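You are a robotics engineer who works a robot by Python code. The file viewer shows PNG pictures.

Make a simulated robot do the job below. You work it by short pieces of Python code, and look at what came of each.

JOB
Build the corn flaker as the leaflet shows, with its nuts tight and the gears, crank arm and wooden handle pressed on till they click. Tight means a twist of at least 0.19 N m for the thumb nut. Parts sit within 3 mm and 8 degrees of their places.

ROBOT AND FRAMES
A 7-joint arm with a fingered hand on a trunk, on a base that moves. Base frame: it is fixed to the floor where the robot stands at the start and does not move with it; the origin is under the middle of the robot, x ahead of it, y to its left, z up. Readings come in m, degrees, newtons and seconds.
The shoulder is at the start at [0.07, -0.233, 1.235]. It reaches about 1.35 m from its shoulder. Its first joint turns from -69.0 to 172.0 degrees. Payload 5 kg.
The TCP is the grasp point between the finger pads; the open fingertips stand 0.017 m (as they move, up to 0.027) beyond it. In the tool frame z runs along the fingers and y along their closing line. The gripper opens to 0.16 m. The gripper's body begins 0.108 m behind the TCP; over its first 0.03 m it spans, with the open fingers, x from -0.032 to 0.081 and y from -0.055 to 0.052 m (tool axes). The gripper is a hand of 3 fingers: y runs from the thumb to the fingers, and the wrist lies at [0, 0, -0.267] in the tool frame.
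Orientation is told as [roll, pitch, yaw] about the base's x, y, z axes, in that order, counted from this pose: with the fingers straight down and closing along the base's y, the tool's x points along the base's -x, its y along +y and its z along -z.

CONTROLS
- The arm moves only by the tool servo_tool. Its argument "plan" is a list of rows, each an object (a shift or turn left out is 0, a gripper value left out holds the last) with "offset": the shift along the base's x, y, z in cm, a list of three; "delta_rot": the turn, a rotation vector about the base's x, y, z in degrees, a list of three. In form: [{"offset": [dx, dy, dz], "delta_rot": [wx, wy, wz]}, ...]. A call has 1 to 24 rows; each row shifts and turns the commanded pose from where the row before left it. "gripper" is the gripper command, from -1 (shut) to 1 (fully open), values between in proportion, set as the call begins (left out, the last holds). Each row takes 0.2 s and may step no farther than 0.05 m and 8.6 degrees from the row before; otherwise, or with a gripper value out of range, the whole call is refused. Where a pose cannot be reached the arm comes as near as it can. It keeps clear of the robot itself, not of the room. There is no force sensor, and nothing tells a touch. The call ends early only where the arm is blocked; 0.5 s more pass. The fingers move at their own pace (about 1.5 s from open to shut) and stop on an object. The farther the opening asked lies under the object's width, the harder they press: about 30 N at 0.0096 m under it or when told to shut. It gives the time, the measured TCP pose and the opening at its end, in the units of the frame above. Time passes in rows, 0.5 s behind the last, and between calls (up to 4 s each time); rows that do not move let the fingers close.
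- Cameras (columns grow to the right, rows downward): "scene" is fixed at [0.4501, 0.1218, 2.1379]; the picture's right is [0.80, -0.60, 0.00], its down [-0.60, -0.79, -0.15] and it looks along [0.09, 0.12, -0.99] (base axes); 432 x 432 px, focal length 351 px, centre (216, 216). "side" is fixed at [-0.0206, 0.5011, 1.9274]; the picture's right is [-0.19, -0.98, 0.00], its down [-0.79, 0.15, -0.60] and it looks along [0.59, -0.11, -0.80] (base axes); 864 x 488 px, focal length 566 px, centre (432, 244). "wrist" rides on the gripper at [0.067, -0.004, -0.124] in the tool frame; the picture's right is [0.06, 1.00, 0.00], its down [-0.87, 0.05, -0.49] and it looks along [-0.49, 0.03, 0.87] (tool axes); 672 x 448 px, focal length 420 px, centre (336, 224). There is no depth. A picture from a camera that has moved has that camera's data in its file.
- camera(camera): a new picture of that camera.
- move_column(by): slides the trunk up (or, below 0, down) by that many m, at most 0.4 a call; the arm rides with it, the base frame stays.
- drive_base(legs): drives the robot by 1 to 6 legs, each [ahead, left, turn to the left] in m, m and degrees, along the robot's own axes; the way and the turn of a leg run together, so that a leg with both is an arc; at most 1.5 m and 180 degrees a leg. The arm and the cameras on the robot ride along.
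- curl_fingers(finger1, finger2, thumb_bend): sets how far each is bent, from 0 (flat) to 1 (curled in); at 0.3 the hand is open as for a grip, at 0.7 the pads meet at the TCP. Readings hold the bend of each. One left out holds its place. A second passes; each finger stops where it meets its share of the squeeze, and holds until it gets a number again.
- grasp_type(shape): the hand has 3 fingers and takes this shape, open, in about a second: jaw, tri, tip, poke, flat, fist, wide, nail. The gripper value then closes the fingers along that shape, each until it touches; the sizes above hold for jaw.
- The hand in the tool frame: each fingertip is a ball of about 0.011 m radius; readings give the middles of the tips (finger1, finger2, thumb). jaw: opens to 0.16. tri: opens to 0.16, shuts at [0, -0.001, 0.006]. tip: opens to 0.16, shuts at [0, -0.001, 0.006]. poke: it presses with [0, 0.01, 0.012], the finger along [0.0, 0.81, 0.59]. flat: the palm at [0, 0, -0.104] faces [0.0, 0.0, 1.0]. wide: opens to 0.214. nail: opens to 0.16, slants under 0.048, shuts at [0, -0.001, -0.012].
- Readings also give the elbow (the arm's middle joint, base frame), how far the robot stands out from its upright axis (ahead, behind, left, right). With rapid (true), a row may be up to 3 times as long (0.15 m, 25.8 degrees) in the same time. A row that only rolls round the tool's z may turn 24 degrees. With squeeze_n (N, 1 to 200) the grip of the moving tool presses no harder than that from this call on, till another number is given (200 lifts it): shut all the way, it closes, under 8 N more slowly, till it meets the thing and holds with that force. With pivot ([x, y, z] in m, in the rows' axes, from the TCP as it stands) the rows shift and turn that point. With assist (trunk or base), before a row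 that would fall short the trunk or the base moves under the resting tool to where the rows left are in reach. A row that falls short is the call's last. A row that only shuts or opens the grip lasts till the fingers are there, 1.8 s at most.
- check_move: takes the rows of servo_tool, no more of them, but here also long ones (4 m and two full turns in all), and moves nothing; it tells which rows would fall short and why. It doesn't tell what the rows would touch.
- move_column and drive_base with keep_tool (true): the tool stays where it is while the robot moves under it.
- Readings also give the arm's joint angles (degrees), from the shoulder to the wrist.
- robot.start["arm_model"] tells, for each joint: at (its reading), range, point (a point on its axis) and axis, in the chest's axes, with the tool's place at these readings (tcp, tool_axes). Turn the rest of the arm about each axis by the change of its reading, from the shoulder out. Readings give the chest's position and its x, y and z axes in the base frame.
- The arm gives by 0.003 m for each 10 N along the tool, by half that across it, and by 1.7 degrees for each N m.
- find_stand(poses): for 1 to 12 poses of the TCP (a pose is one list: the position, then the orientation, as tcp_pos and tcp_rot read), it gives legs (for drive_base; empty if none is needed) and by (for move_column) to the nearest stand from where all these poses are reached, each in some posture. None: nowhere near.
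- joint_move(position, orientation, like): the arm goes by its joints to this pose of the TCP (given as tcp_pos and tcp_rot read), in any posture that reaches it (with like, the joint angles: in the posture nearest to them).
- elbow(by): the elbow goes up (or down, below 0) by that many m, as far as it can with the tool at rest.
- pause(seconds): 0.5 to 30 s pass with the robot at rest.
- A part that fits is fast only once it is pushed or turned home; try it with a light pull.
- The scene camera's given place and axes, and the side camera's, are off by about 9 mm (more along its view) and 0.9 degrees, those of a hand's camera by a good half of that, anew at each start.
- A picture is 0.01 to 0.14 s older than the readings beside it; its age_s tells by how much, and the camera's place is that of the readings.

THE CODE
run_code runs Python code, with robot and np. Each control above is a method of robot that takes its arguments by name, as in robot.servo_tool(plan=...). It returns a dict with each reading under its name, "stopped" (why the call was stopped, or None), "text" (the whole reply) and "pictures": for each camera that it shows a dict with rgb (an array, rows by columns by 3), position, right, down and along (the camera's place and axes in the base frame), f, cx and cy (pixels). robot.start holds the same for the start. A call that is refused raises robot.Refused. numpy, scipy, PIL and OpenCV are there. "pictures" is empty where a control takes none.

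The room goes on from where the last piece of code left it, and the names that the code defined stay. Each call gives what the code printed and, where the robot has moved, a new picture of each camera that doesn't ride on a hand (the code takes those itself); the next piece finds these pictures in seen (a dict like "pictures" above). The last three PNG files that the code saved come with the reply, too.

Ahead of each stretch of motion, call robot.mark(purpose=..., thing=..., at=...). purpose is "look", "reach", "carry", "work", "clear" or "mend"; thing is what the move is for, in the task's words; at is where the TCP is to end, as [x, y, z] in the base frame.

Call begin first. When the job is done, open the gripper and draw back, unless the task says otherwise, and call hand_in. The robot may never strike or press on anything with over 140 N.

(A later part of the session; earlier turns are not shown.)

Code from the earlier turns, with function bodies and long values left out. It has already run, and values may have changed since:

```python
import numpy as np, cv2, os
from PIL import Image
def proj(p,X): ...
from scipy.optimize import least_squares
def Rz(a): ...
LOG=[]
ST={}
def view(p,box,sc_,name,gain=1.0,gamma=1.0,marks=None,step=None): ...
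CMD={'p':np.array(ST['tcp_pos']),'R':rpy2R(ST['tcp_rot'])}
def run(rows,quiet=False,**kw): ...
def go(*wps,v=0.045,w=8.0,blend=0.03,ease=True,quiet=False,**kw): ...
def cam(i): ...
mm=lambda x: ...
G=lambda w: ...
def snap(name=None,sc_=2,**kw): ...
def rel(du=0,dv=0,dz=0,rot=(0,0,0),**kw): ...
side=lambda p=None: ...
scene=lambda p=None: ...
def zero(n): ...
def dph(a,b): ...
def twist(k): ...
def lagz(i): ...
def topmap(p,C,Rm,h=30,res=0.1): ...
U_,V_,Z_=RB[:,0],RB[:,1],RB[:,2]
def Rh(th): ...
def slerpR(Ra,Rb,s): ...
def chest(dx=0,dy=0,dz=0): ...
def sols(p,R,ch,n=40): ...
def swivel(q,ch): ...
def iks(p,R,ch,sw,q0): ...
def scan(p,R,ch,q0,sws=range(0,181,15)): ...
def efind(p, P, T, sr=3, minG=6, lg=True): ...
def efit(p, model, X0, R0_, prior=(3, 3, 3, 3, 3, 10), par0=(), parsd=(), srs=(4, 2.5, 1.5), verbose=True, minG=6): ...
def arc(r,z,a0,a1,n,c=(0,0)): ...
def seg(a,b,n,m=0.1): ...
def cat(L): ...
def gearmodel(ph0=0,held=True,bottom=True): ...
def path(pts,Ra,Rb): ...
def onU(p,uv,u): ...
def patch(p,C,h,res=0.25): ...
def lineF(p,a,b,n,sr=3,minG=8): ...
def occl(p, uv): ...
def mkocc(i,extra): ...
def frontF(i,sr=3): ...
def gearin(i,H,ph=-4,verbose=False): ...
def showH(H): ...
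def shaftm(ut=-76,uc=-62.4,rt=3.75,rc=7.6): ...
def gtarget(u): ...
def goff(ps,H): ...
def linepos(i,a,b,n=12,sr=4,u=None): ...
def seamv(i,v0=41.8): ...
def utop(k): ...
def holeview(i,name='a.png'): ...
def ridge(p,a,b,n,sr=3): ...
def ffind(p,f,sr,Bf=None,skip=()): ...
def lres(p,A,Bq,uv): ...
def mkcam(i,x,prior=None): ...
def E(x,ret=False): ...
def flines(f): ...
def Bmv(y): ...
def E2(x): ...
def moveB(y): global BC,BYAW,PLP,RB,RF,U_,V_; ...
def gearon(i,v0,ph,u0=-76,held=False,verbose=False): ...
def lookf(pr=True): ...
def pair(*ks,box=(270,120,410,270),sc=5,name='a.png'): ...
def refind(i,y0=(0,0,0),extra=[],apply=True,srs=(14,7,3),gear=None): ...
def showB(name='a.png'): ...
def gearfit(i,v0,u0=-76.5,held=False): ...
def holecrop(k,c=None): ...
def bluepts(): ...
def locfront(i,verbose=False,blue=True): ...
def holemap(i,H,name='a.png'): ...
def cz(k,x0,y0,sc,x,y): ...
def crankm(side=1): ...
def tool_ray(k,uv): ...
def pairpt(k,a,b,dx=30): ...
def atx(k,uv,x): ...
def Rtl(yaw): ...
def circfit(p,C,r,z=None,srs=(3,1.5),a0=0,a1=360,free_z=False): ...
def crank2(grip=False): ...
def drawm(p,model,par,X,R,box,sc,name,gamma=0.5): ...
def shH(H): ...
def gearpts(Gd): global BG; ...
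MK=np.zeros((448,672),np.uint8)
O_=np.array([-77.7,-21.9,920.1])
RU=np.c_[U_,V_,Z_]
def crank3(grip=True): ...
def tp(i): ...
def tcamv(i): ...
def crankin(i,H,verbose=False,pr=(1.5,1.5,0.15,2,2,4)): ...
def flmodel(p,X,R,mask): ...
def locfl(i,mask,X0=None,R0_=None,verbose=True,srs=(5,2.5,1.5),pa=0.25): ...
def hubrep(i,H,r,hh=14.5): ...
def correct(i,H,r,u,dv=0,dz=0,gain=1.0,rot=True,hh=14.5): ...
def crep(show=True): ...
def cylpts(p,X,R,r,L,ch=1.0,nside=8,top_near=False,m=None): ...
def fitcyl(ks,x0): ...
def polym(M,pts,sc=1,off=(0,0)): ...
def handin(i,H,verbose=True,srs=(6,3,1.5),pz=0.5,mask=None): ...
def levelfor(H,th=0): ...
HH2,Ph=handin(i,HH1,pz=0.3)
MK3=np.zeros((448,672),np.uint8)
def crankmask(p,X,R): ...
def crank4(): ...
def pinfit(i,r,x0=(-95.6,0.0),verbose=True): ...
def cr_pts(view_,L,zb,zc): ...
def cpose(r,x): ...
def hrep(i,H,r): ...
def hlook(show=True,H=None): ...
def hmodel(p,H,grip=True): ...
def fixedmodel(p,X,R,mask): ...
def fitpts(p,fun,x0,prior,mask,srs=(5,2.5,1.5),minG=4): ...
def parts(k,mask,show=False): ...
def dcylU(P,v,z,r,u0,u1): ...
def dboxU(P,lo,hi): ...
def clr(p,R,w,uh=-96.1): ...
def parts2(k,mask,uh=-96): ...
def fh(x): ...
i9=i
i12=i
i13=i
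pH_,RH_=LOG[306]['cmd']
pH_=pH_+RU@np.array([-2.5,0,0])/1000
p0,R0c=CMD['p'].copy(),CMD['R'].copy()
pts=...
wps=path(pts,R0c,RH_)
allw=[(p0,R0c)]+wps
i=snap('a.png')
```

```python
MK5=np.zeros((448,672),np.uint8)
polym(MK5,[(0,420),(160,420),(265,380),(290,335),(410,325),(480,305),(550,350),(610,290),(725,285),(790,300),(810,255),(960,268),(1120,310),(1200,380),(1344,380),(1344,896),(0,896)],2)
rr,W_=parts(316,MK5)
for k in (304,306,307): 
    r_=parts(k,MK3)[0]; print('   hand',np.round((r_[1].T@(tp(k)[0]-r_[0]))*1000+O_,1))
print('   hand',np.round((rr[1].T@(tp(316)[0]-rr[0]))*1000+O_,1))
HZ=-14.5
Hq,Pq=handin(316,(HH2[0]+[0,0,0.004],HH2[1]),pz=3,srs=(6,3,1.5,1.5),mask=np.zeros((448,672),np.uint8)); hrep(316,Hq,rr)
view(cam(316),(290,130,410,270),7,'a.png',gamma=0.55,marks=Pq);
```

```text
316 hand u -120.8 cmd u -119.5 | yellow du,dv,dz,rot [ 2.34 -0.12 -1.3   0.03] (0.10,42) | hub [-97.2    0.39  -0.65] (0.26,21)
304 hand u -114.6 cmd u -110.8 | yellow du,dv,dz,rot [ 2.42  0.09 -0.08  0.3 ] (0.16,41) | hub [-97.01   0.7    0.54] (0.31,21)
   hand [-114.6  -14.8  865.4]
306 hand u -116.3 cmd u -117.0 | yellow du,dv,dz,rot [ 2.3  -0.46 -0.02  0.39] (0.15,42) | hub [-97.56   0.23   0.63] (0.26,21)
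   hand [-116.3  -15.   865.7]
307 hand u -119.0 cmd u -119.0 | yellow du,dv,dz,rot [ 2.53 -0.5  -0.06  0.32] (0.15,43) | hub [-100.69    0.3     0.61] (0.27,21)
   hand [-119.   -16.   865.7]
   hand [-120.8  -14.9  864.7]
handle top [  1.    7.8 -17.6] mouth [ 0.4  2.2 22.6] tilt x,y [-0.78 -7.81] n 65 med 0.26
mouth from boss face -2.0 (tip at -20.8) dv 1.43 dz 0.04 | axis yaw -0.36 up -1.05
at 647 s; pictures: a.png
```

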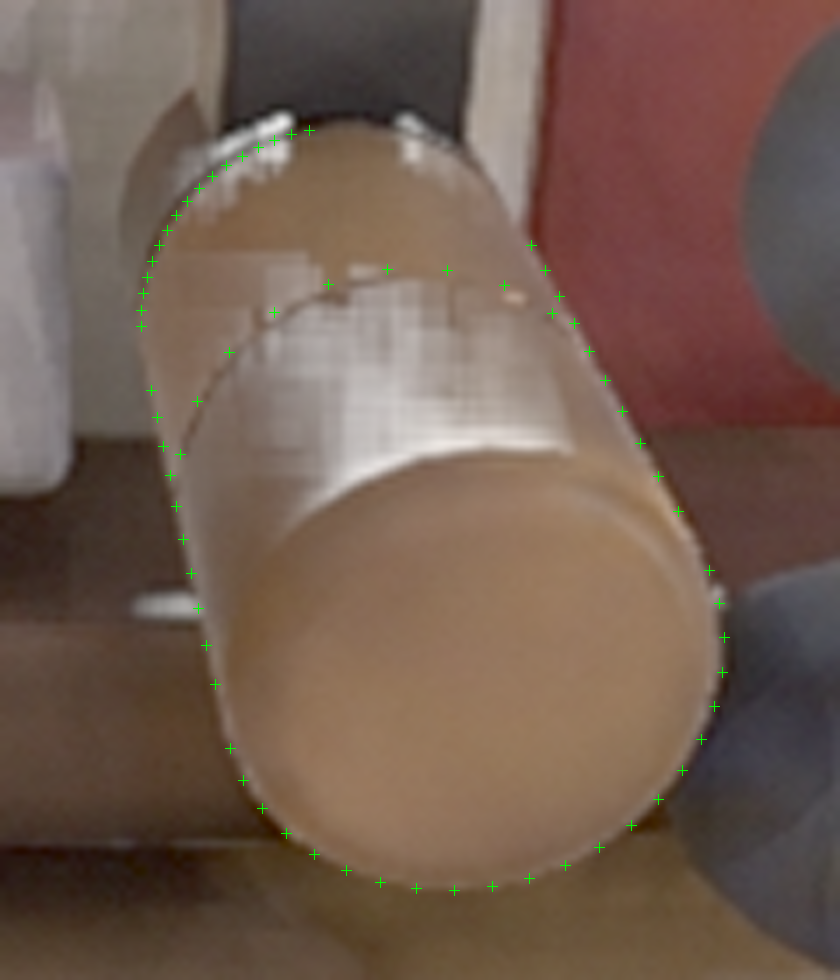

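```python
robot.mark(purpose='work',thing='wooden handle',at=[float(x) for x in CMD['p']-U_*0.003])
run(zero(2),gripper=G(0.022),squeeze_n=200,quiet=True)
run(zero(3),gripper=G(0.010),squeeze_n=16,quiet=True)
i=snap(); parts(i,MK3); i17=i; print(ST['grip_width'])
rel(du=-2.8,v=0.002)
i=snap(); parts(i,MK3); i18=i
Image.fromarray(np.hstack([view(cam(k),(290,0,410,280),4,None,gamma=0.55) for k in (306,i17,i)])).save('a.png')
Image.fromarray(np.hstack([view(cam(k),(315,0,405,70),7,None,gamma=0.7) for k in (306,i17,i)])).save('b.png')
```

```text
snap 317 pose [665.  477.8 866.2] [-11.83  89.68 168.95] vs cmd [ 1.  -1.2  1.3] [-0.11 -0.09  0.22]
317 hand u -120.4 cmd u -119.5 | yellow du,dv,dz,rot [ 1.38  0.24 -0.62  2.28] (0.12,41) | hub [-97.37   0.84  -0.4 ] (0.28,22)
0.0139
t 650.5 tcp [0.662  0.4768 0.8642] [-13.1, 89.6, 167.8] err mm [ 0.8 -1.8 -0.7] deg [-0.09 -0.02  0.34] w 0.012 q [7.3, 7.1, -71.6, 85.6, 69.5, -5.8, 101.4]
snap 318 pose [662.1 477.2 864.8] [-13.8   89.65 166.99] vs cmd [ 0.9 -1.4 -0.1] [-0.09 -0.07  0.23]
318 hand u -122.5 cmd u -122.3 | yellow du,dv,dz,rot [-0.11  0.18 -1.43  1.93] (0.09,42) | hub [-98.75   0.83  -1.23] (0.20,21)
at 650 s; pictures: scene, side, a.png, b.png
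```

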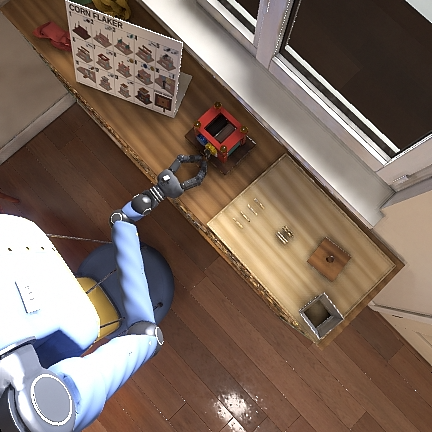

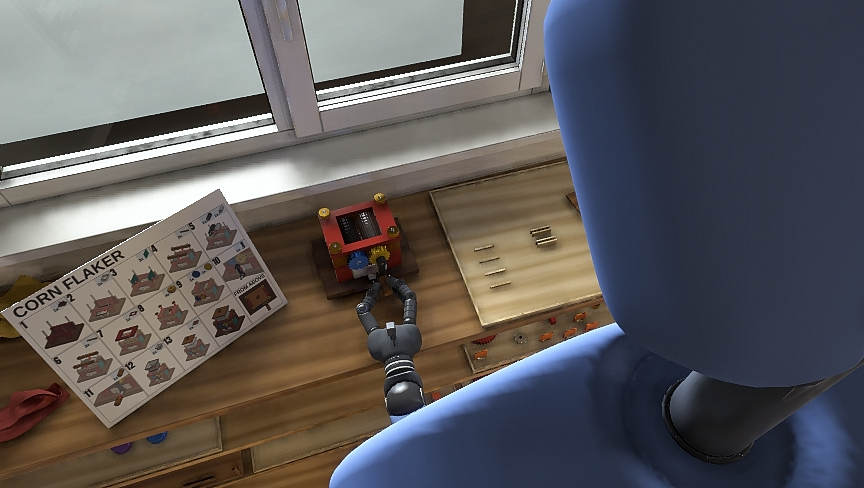

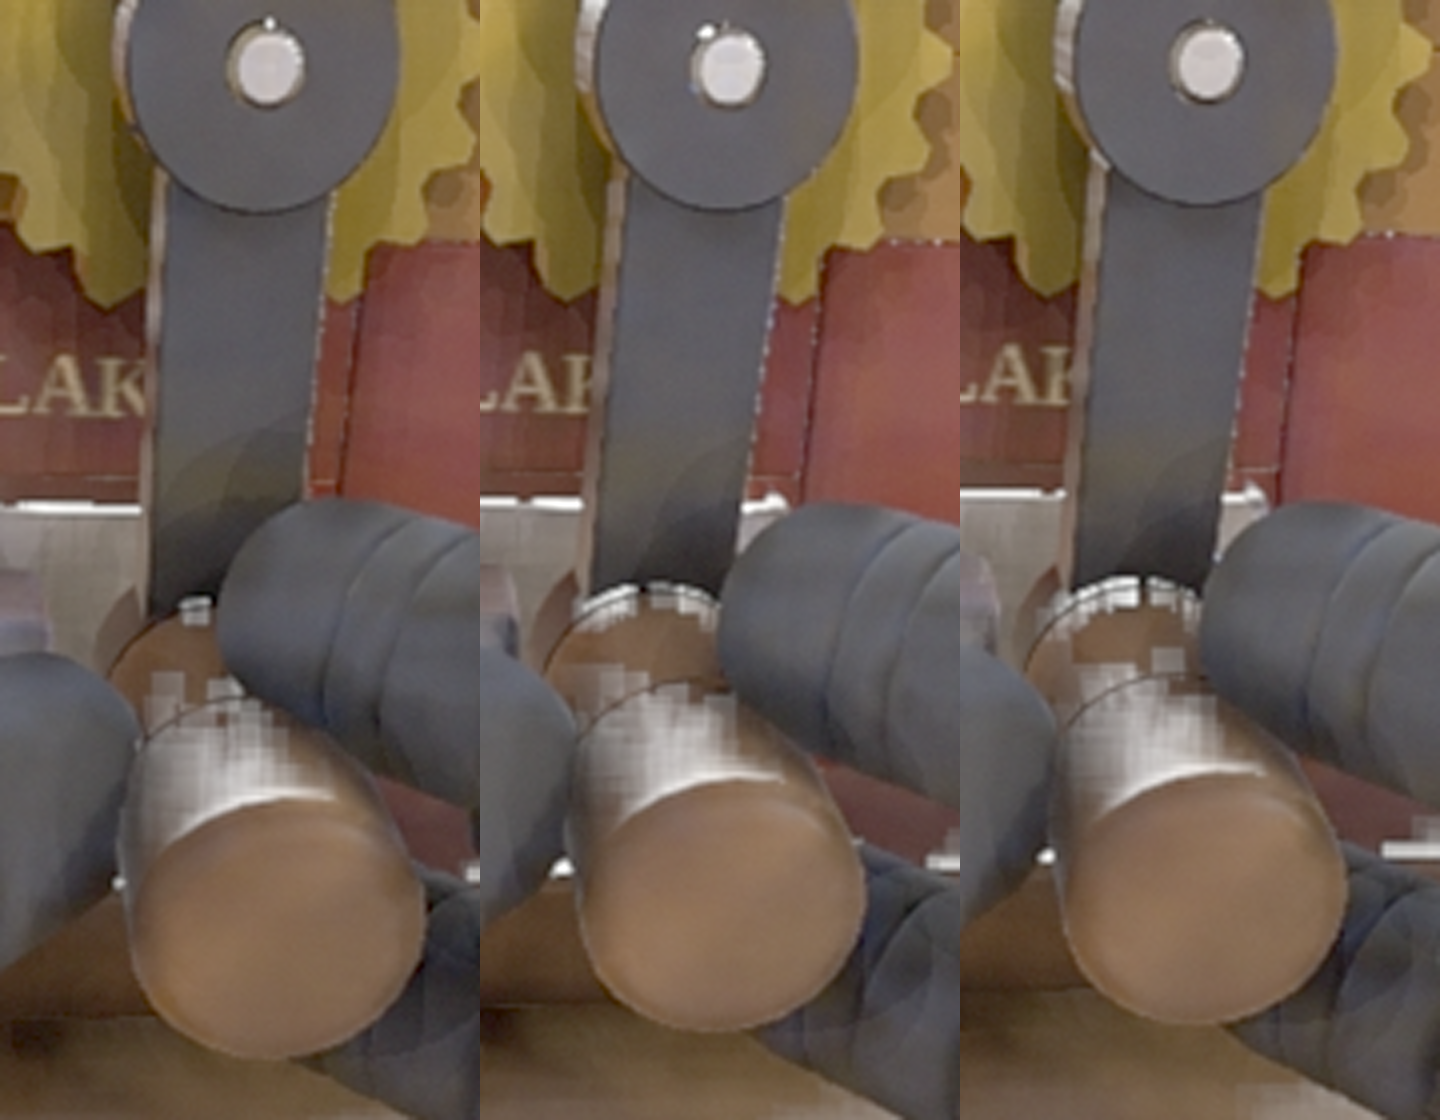

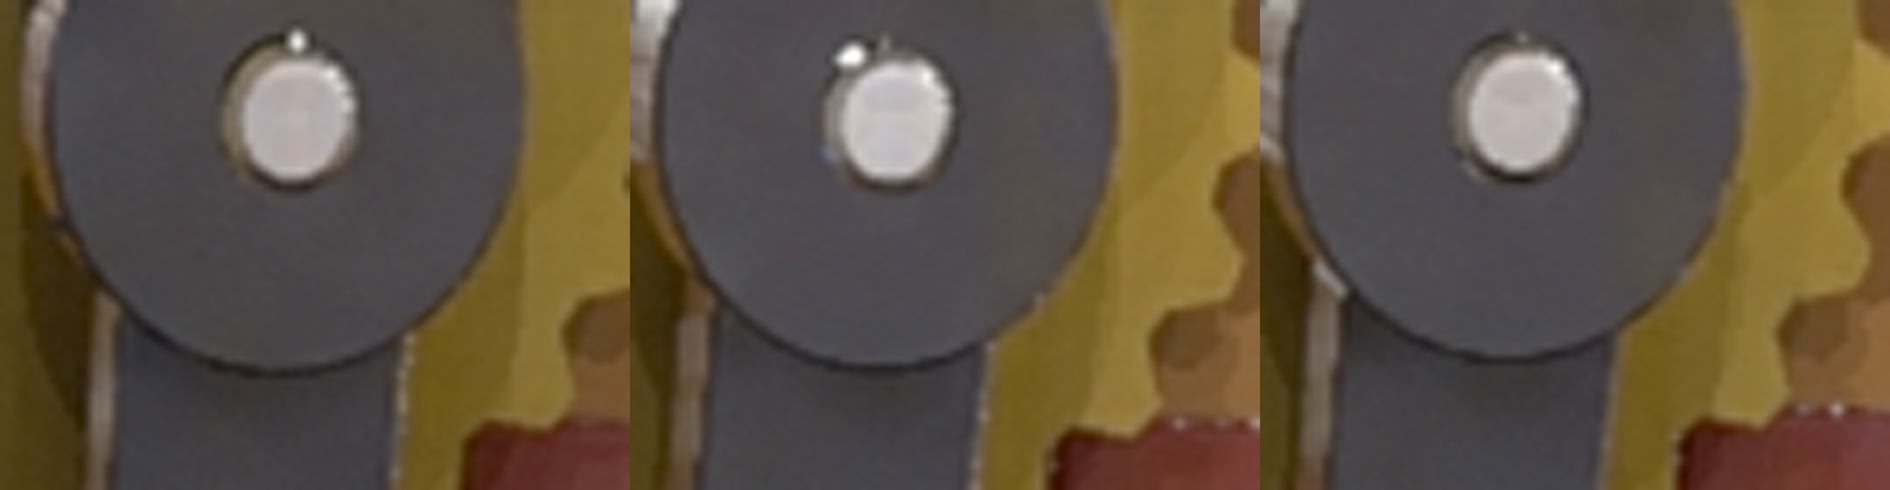

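```python
pe=CMD['p']+RU@np.array([-42,0,4])/1000
robot.mark(purpose='clear',thing='wooden handle',at=[float(x) for x in pe])
run(zero(2),gripper=G(0.042),squeeze_n=200,quiet=True)
go((pe,CMD['R']),v=0.02)
i=snap('a.png'); i19=i
view(side(seen['side']),(0,180,300,440),5,'b.png',gamma=0.8);
```

```text
t 653.3 tcp [0.6196 0.4701 0.8668] [-9.3, 89.5, 171.5] err mm [-0.1 -2.  -2.1] deg [-0.1   0.09  0.24] w 0.042 q [2.7, 7.9, -70.0, 89.7, 68.9, -2.9, 98.2]
snap 319 pose [620.2 470.4 867.9] [ -7.9   89.5  172.88] vs cmd [ 0.4 -1.7 -1.1] [-0.11  0.09  0.22]
at 653 s; pictures: scene, side, a.png, b.png
```

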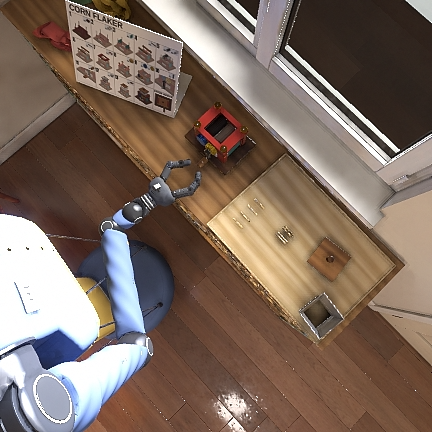

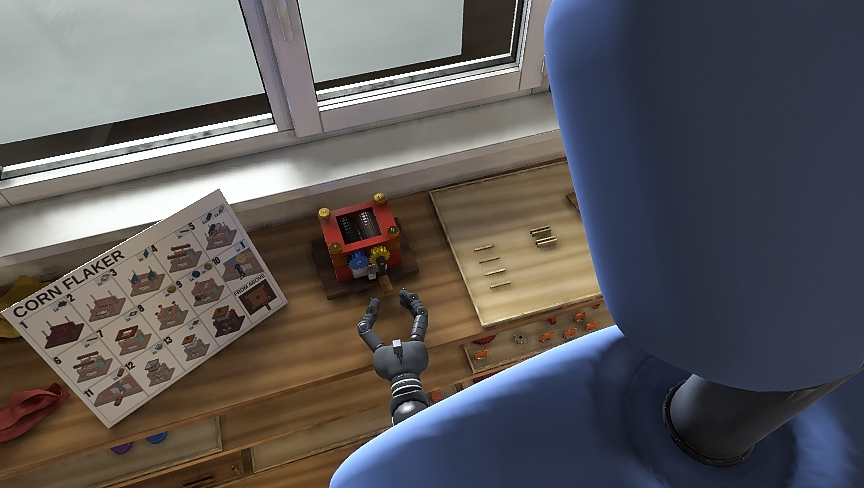

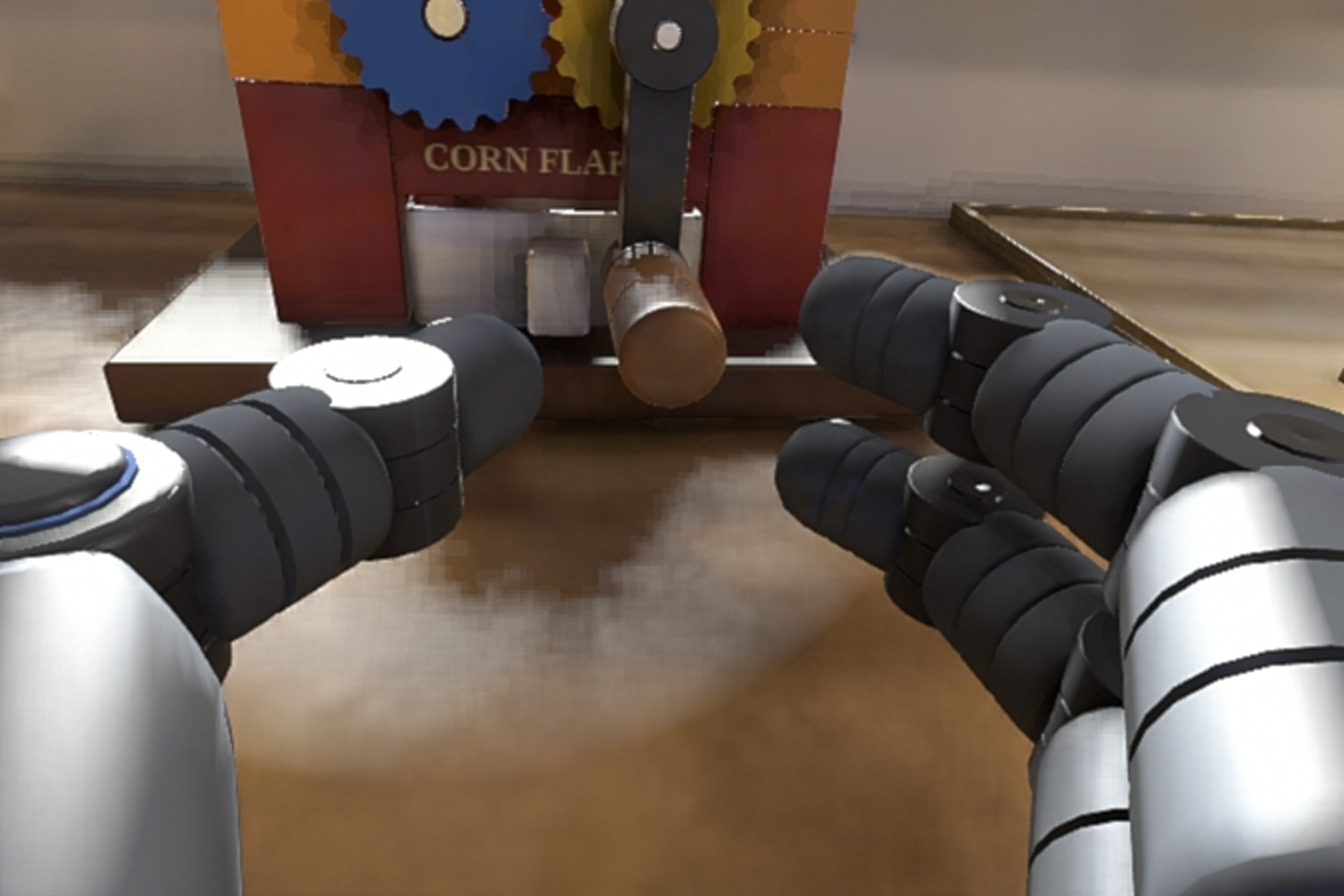

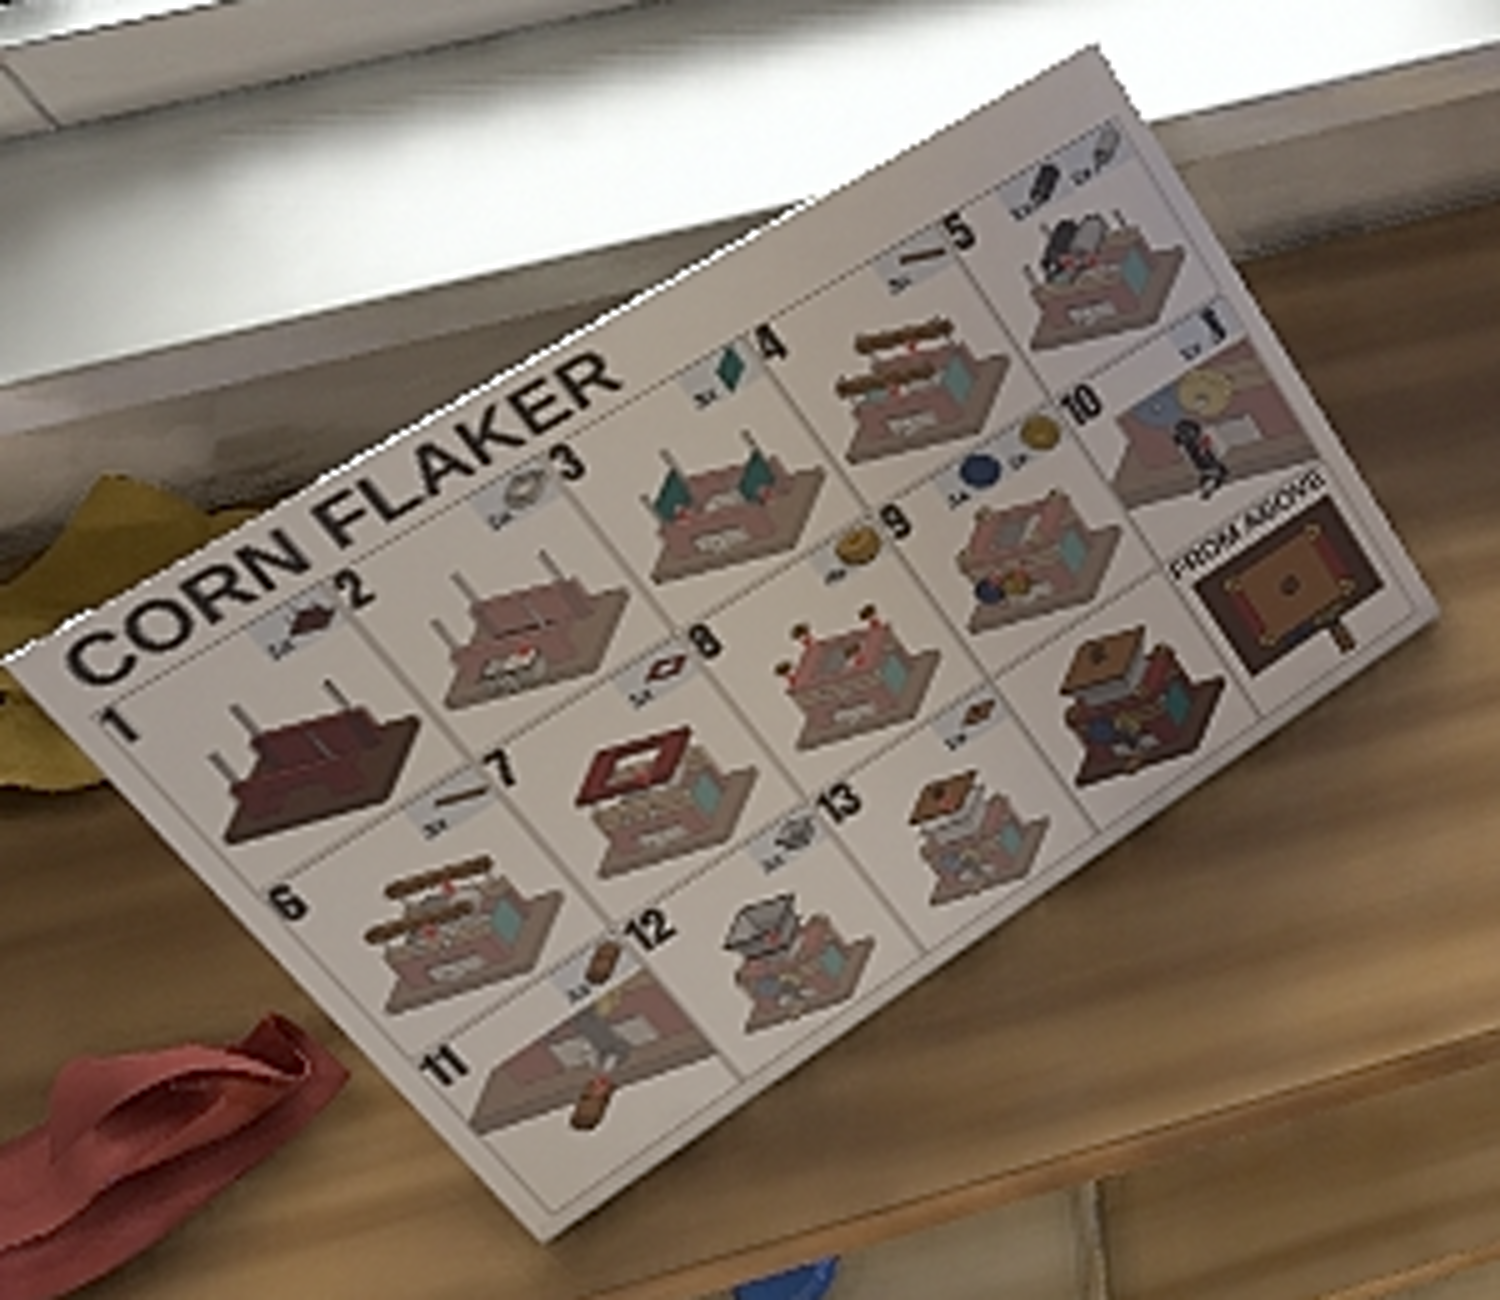

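```python
Hc_=np.array([0.670,-0.214,0.86]); vis=[]
for k in range(len(LOG)):
    try:
        p=cam(k); d=Hc_-np.array(p['position'])
        if d@np.array(p['along'])<=0: continue
        u,v=proj(p,Hc_)
        if -60<u<730 and -60<v<500: vis.append((k,int(u),int(v),int(np.linalg.norm(d)*1000),np.round(mm(np.array(p['position'])))))
    except Exception as e: pass
for x in vis: print(x)
ps_=scene(seen['scene'])
view(ps_,(285,280,360,350),12,'a.png',gamma=0.8)
Image.fromarray(np.vstack([view(cam(k),(0,0,672,448),2,None,gamma=0.8) for k in (0,189)])).save('b.png')
```

```text
(0, 89, 21, 376, array([ 638.,  -41., 1193.]))
(5, 319, 441, 446, array([ 648.,  160., 1104.]))
(6, 290, 455, 330, array([ 675.,   67., 1034.]))
(7, 290, 455, 330, array([ 675.,   67., 1034.]))
(8, 291, 453, 330, array([ 675.,   67., 1035.]))
(165, 726, 186, 218, array([ 671.,  -51., 1005.]))
(166, 726, 186, 218, array([ 671.,  -51., 1005.]))
(297, -33, 470, 440, array([ 861.,  151., 1017.]))
at 653 s; pictures: a.png, b.png
```

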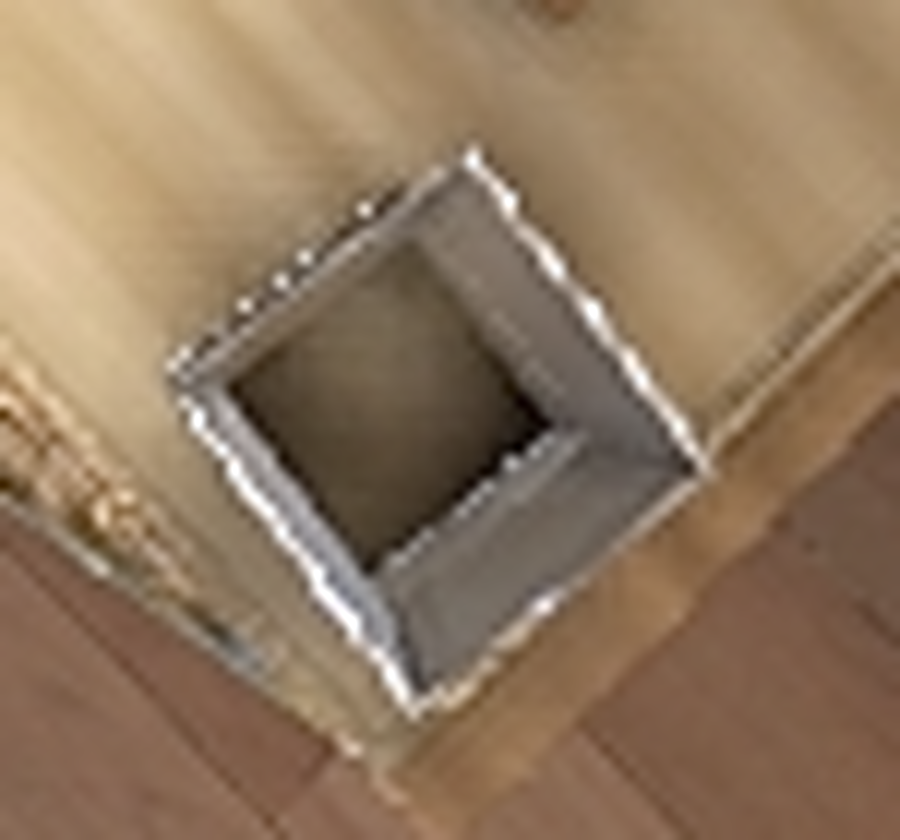

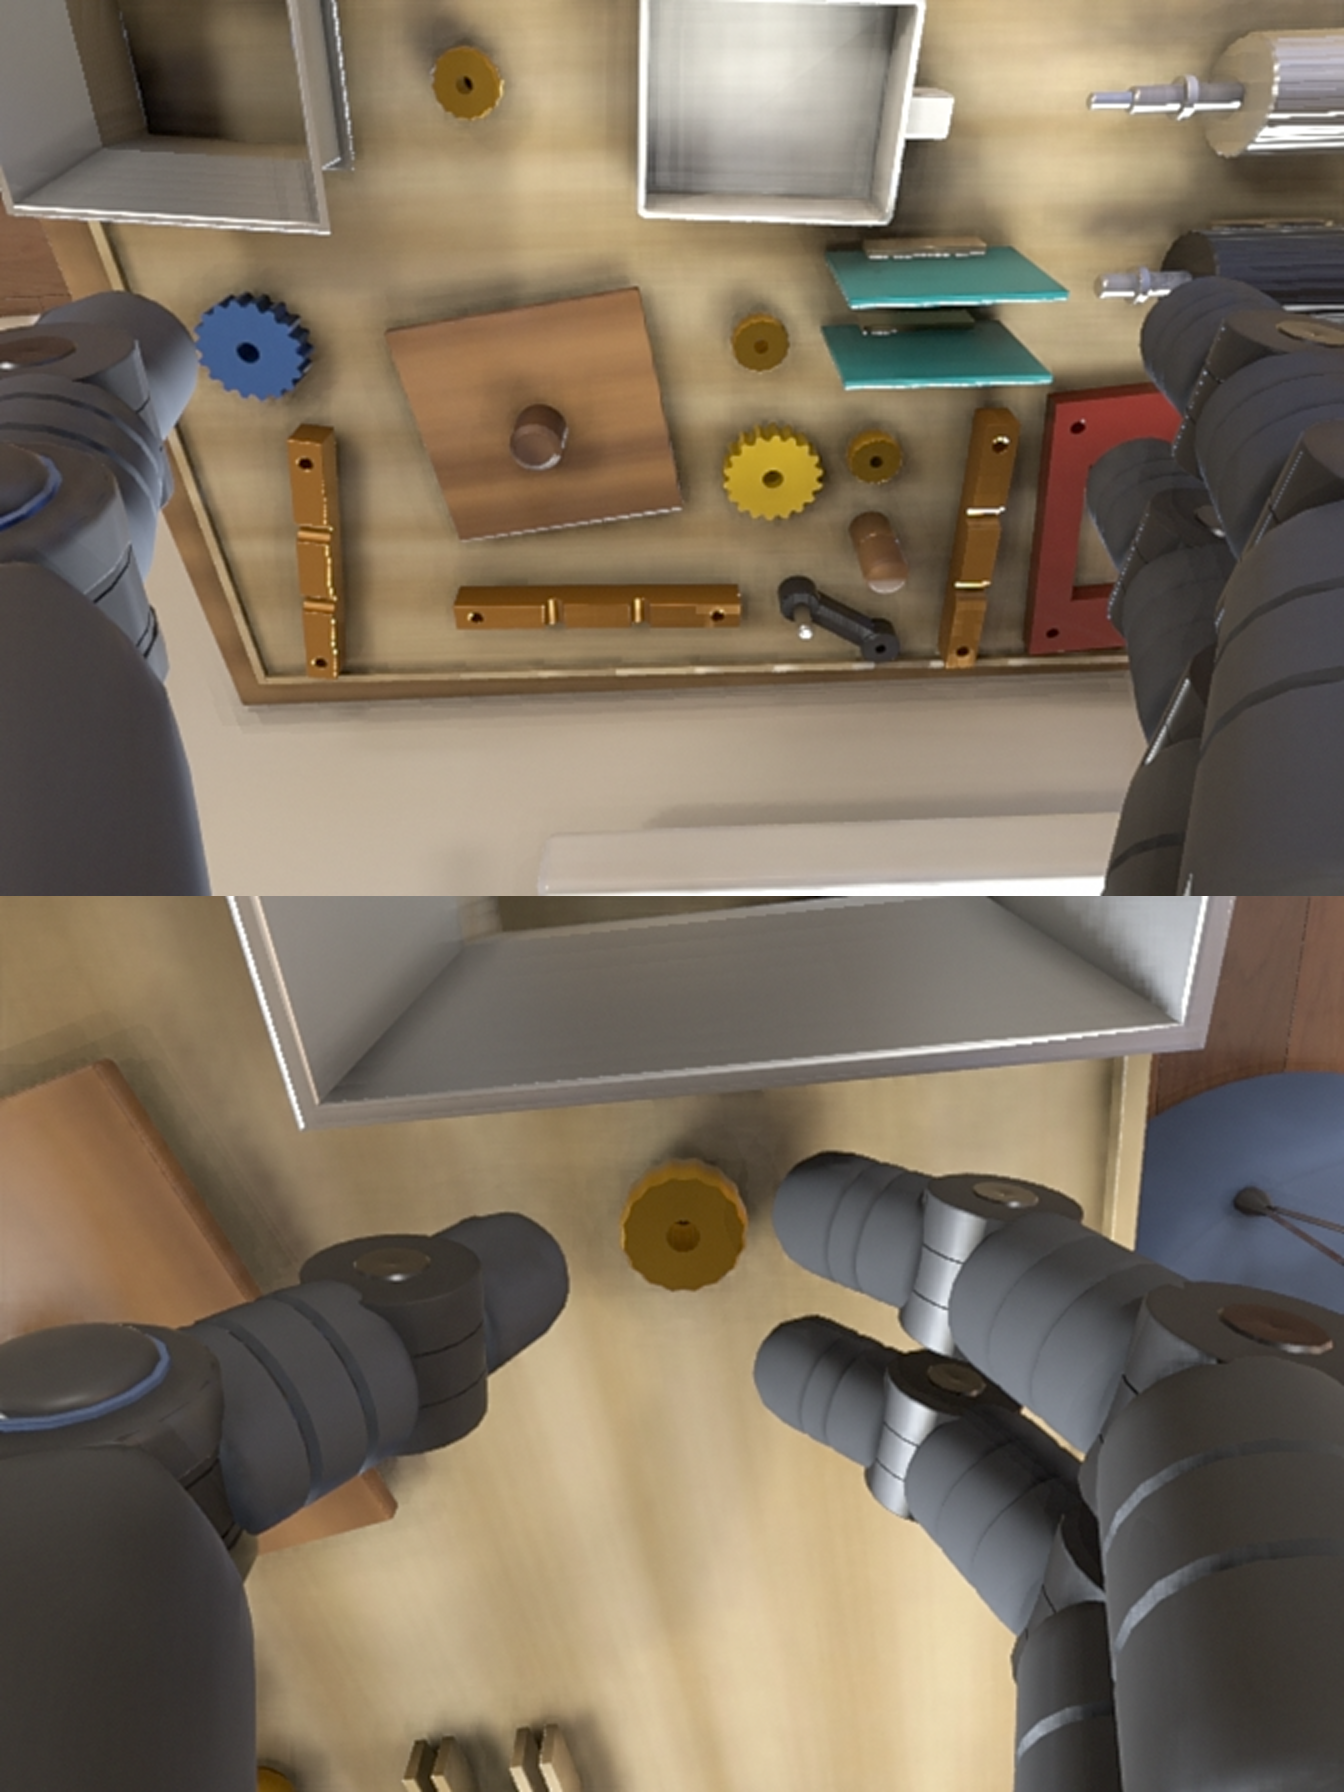

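```python
Image.fromarray(np.vstack([view(cam(6),(150,268,470,448),4,None,gamma=0.7),view(cam(5),(160,298,480,448),4,None,gamma=0.7)])).save('a.png')
Image.fromarray(np.hstack([view(cam(165),(472,0,672,400),4,None,gamma=0.7),np.vstack([view(cam(0),(0,0,200,130),5,None,gamma=0.7),view(cam(190),(0,0,672,200),1.488,None,gamma=0.7)[:, :1000] if False else np.zeros((950,1000,3),np.uint8)])])).save('b.png')
s0=robot.start['pictures']['side']; sp0=side(s0)
u,v=proj(sp0,Hc_); print(u,v)
view(sp0,(int(u-60),int(v-55),int(u+60),int(v+55)),9,'c.png',gamma=0.8);
```

```text
673.3773498980166 239.01708007086444
at 653 s; pictures: a.png, b.png, c.png
```

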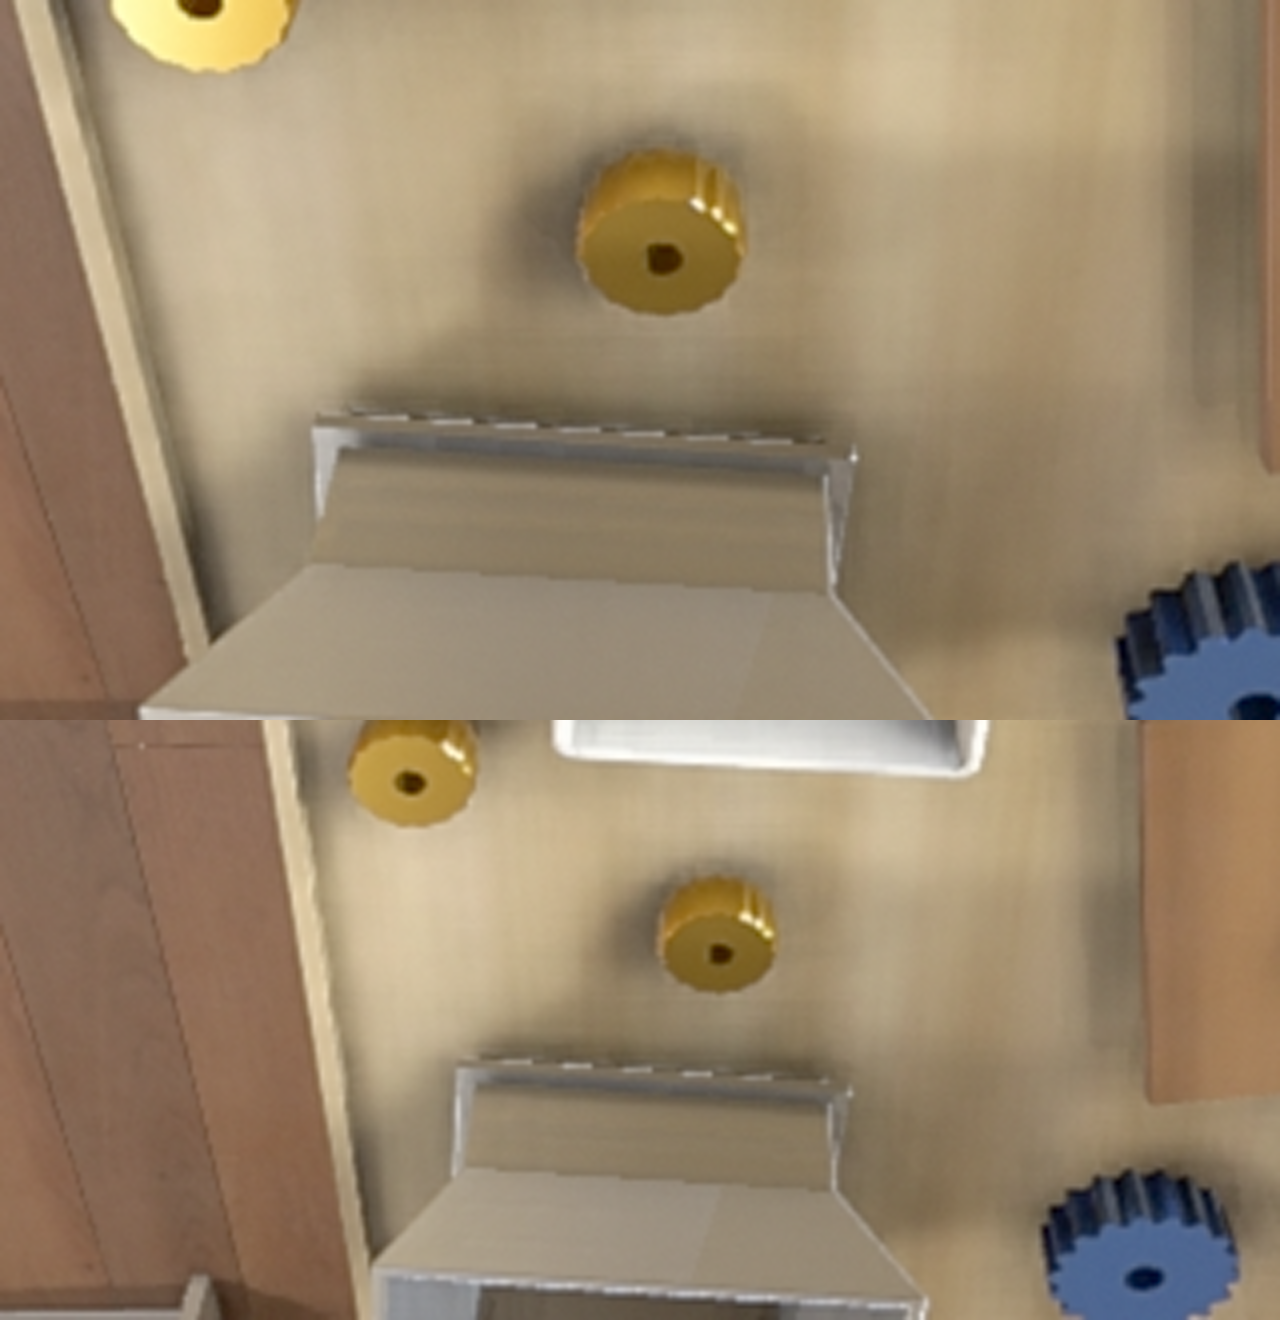

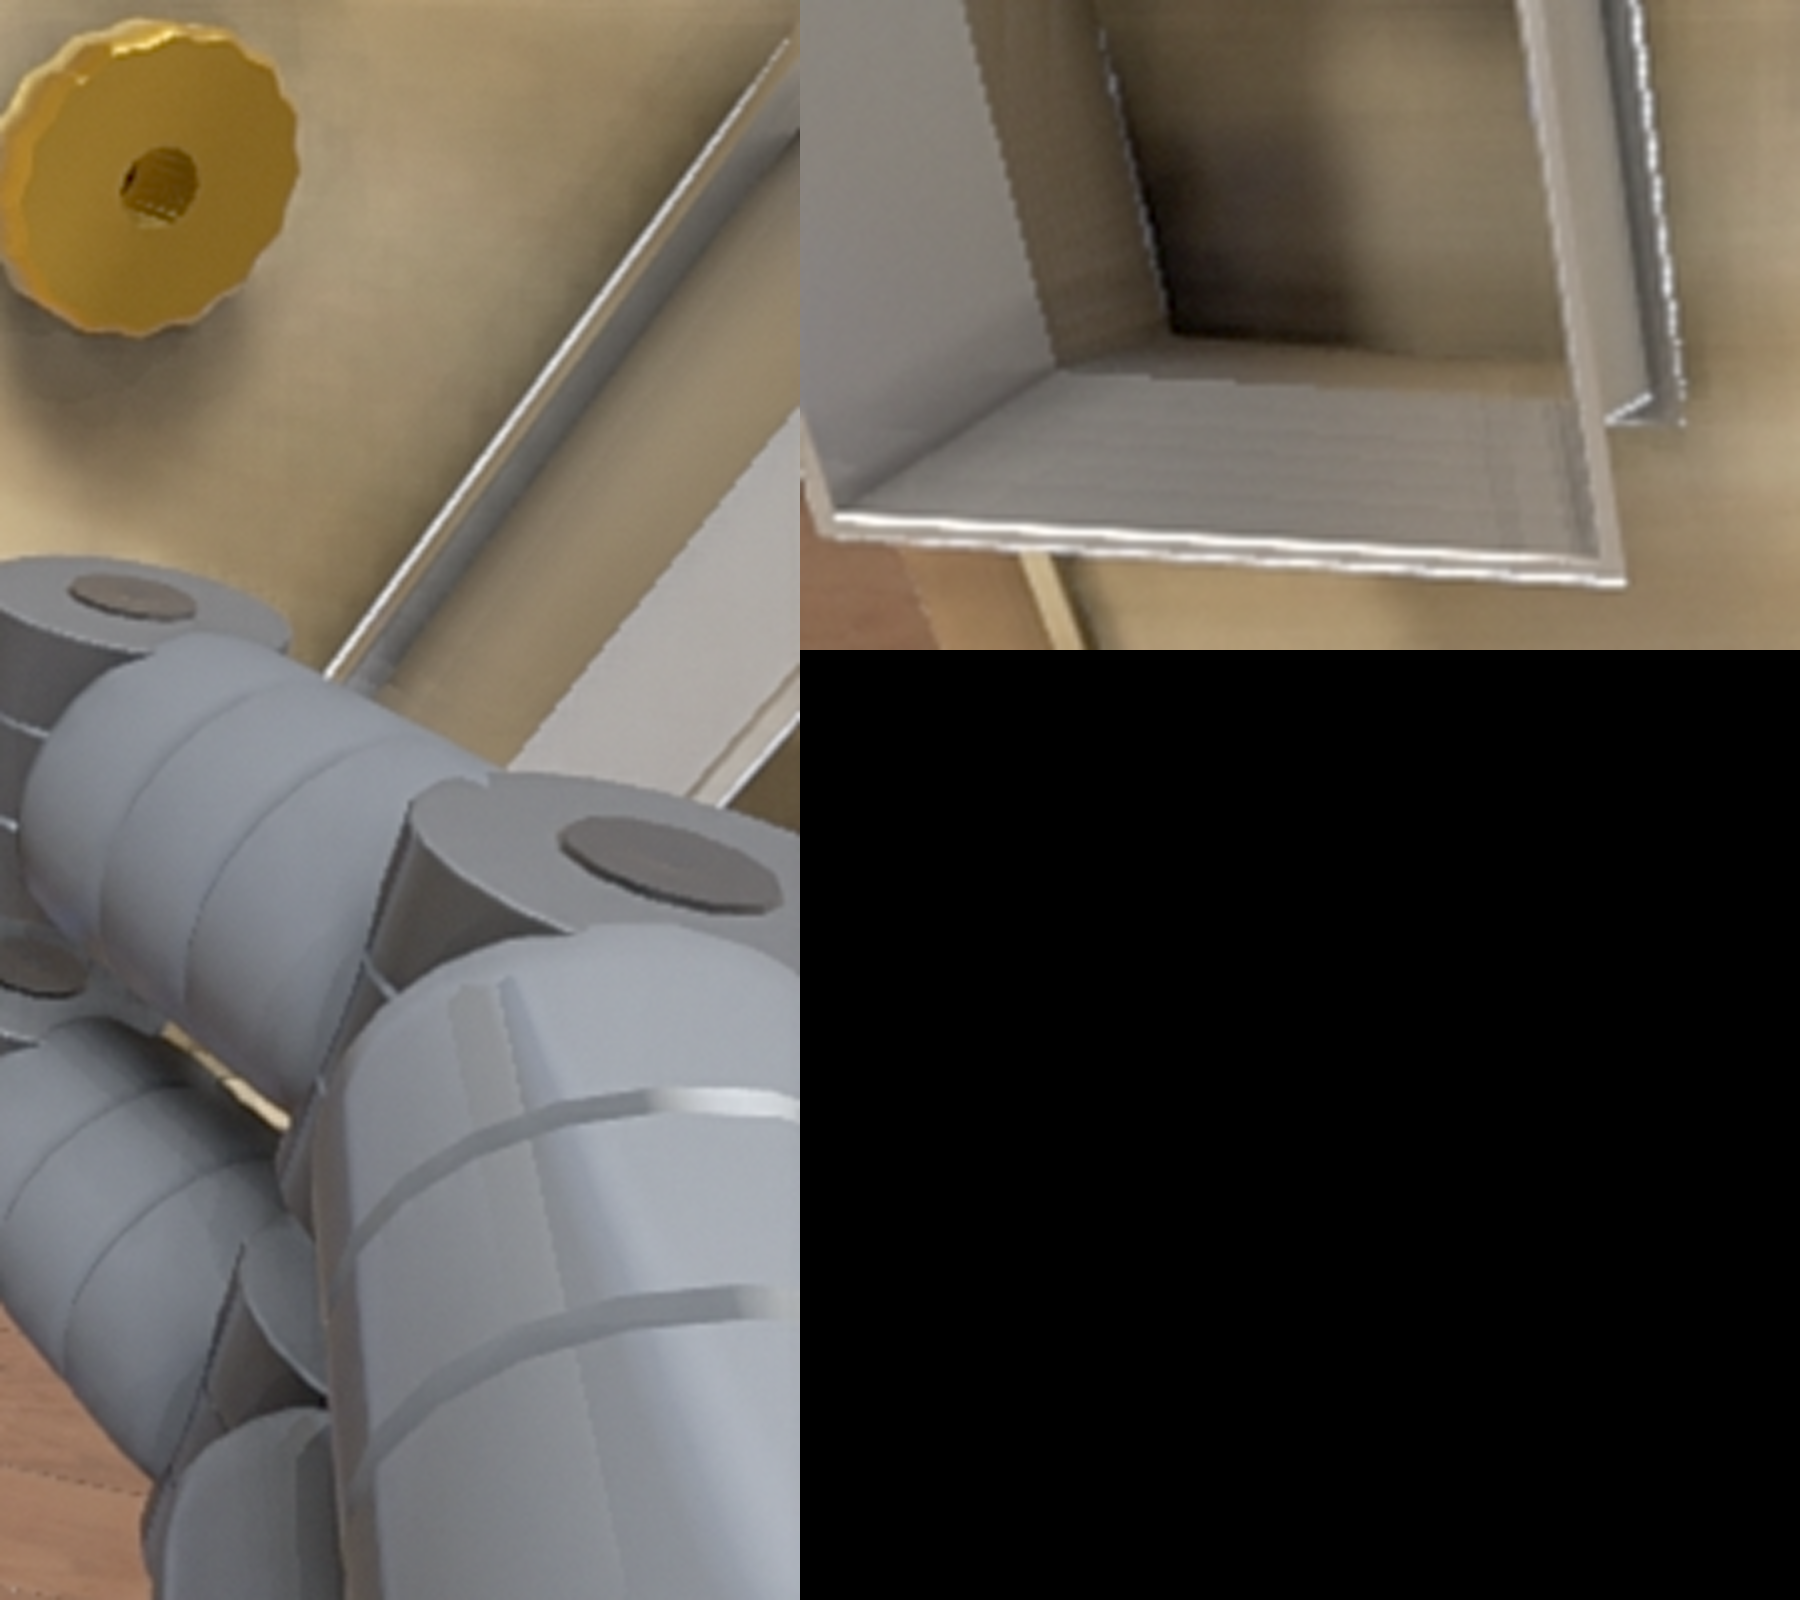

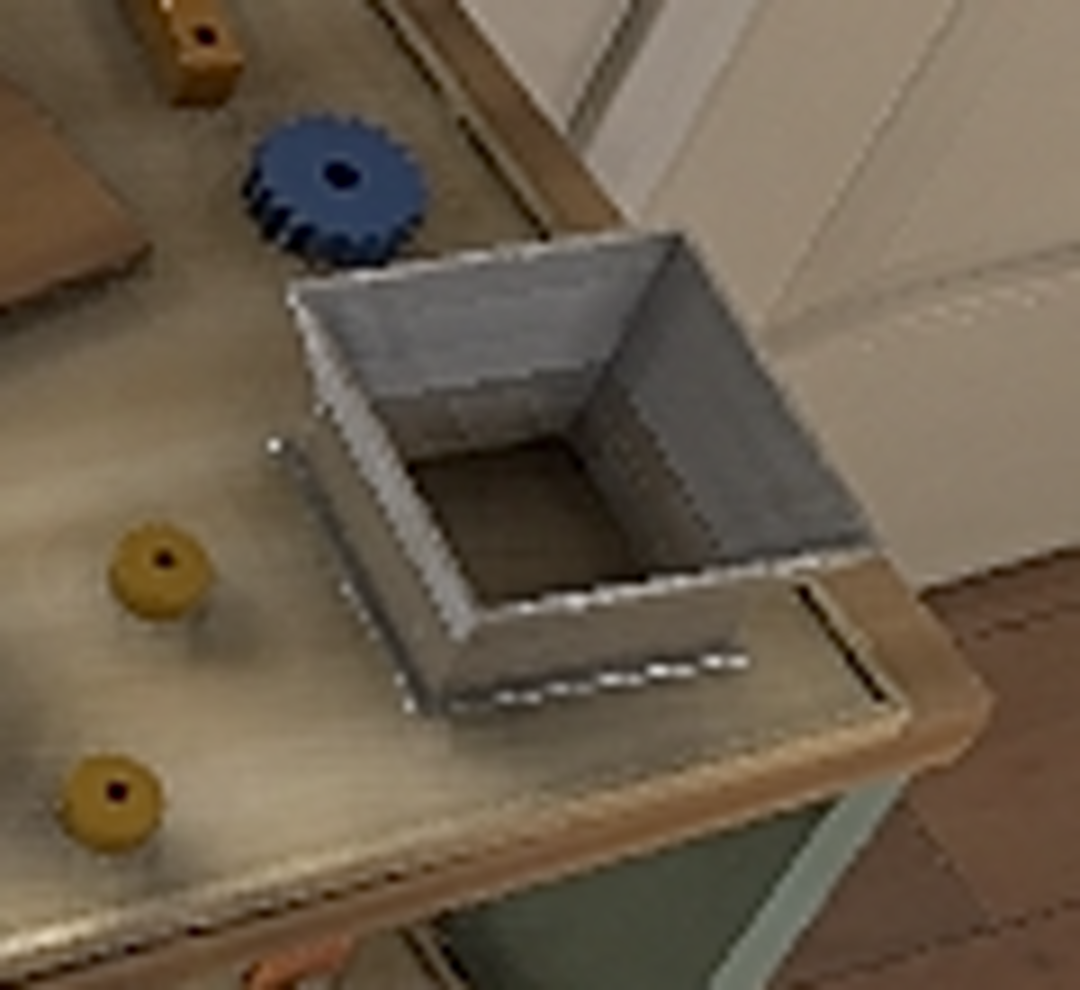

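```python
def c4(o,sc,u,v): return (o[0]+u/sc-0.5,o[1]+v/sc-0.5)
HO=[]
o=(150,268)
for nm_,sx,sy,u,v in (('fl',-1,1,315,425),('fl',1,1,856,458),('jn',-1,1,310,566),('jn',1,1,834,594),('nf',-1,1,342,448),('nf',1,1,826,475),('rim',-1,1,141,709)): HO.append((cam(6),nm_,sx,sy,c4(o,4,u,v),1))
o=(160,298)
for nm_,sx,sy,u,v in (('fl',-1,1,459,348),('fl',1,1,850,373),('jn',-1,1,465,449),('jn',1,1,835,471),('rim',-1,1,374,549),('rim',1,1,926,582)): HO.append((cam(5),nm_,sx,sy,c4(o,4,u,v),1))
for nm_,sx,sy,u,v in (('fl',1,1,883,424),('nf',1,1,850,398),('rim',1,1,826,584),('rim',1,-1,20,532),('rin',1,1,802,558),('rin',1,-1,36,513),('jin',1,-1,257,368),('bin',1,-1,372,330)): HO.append((cam(0),nm_,sx,sy,c4((0,0),5,u,v),1))
for nm_,sx,sy,u,v in (('rim',1,1,303,233),('rim',-1,1,1203,151),('rin',1,1,319,207),('rin',-1,1,1184,126),('jin',1,1,465,47)): HO.append((cam(189),nm_,sx,sy,c4((0,0),2,u,v),0.5))
u,v=proj(sp0,Hc_); o=(int(u-60),int(v-55))
for nm_,sx,sy,u,v in (('rim',1,1,291,291),('rim',1,-1,682,230),('rim',-1,-1,880,546),('rim',-1,1,458,636),('fl',1,1,274,444),('fl',-1,1,412,708),('fl',-1,-1,748,660)): HO.append((sp0,nm_,sx,sy,c4(o,9,u,v),1))
def hpt(x,nm_,sx,sy):
    cx,cy,yw,a,zr,n,zj,f,zf,t,tn=x
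    h,z={'rim':(a,zr),'rin':(a-t,zr),'jn':(n,zj),'jin':(n-tn,zj),'nf':(n,zf),'fl':(f,zf),'bin':(n-tn,827.3)}[nm_]
    return (np.array([cx,cy,z])+Rz(yw)@np.array([sx*h,sy*h,0]))/1000
def res(x): return np.concatenate([(proj(p,hpt(x[:11],nm_,sx,sy))-uv+(x[11:] if p is sp0 else 0))*w for p,nm_,sx,sy,uv,w in HO])
s_=least_squares(res,[670,-214,0,57,895,42,860,46,838,3,2,0,0],loss='soft_l1'); XH=s_.x[:11]
print('cx cy yaw a zr n zj f zf t tn',np.round(s_.x,1)); print(np.round(s_.fun.reshape(-1,2),1).tolist())
```

```text
cx cy yaw a zr n zj f zf t tn [ 669.3 -212.2    0.    55.9  894.3   41.6  859.3   45.9  835.6    2.9    2.8   -1.    -0.6]
[[-0.6, 0.6], [-1.1, 1.1], [-0.7, 0.5], [-1.1, 1.5], [-0.8, -0.4], [-0.6, 0.7], [-0.6, 2.2], [0.5, -1.6], [0.3, -1.2], [0.3, -1.4], [0.6, -0.8], [0.2, -0.9], [0.6, -0.5], [-0.0, 0.3], [0.6, -0.3], [0.1, 0.1], [0.2, 0.0], [0.1, 0.9], [0.0, -0.1], [0.5, 0.3], [0.4, 1.1], [-0.1, -1.0], [-0.2, -0.1], [-0.2, -0.8], [-0.4, 0.4], [0.4, 0.0], [-0.6, -0.6], [-0.1, -0.8], [0.4, 0.9], [1.4, -1.4], [-0.4, 0.2], [0.4, 1.2], [-0.6, 0.4]]
at 653 s; pictures: none, as the robot has not moved
```

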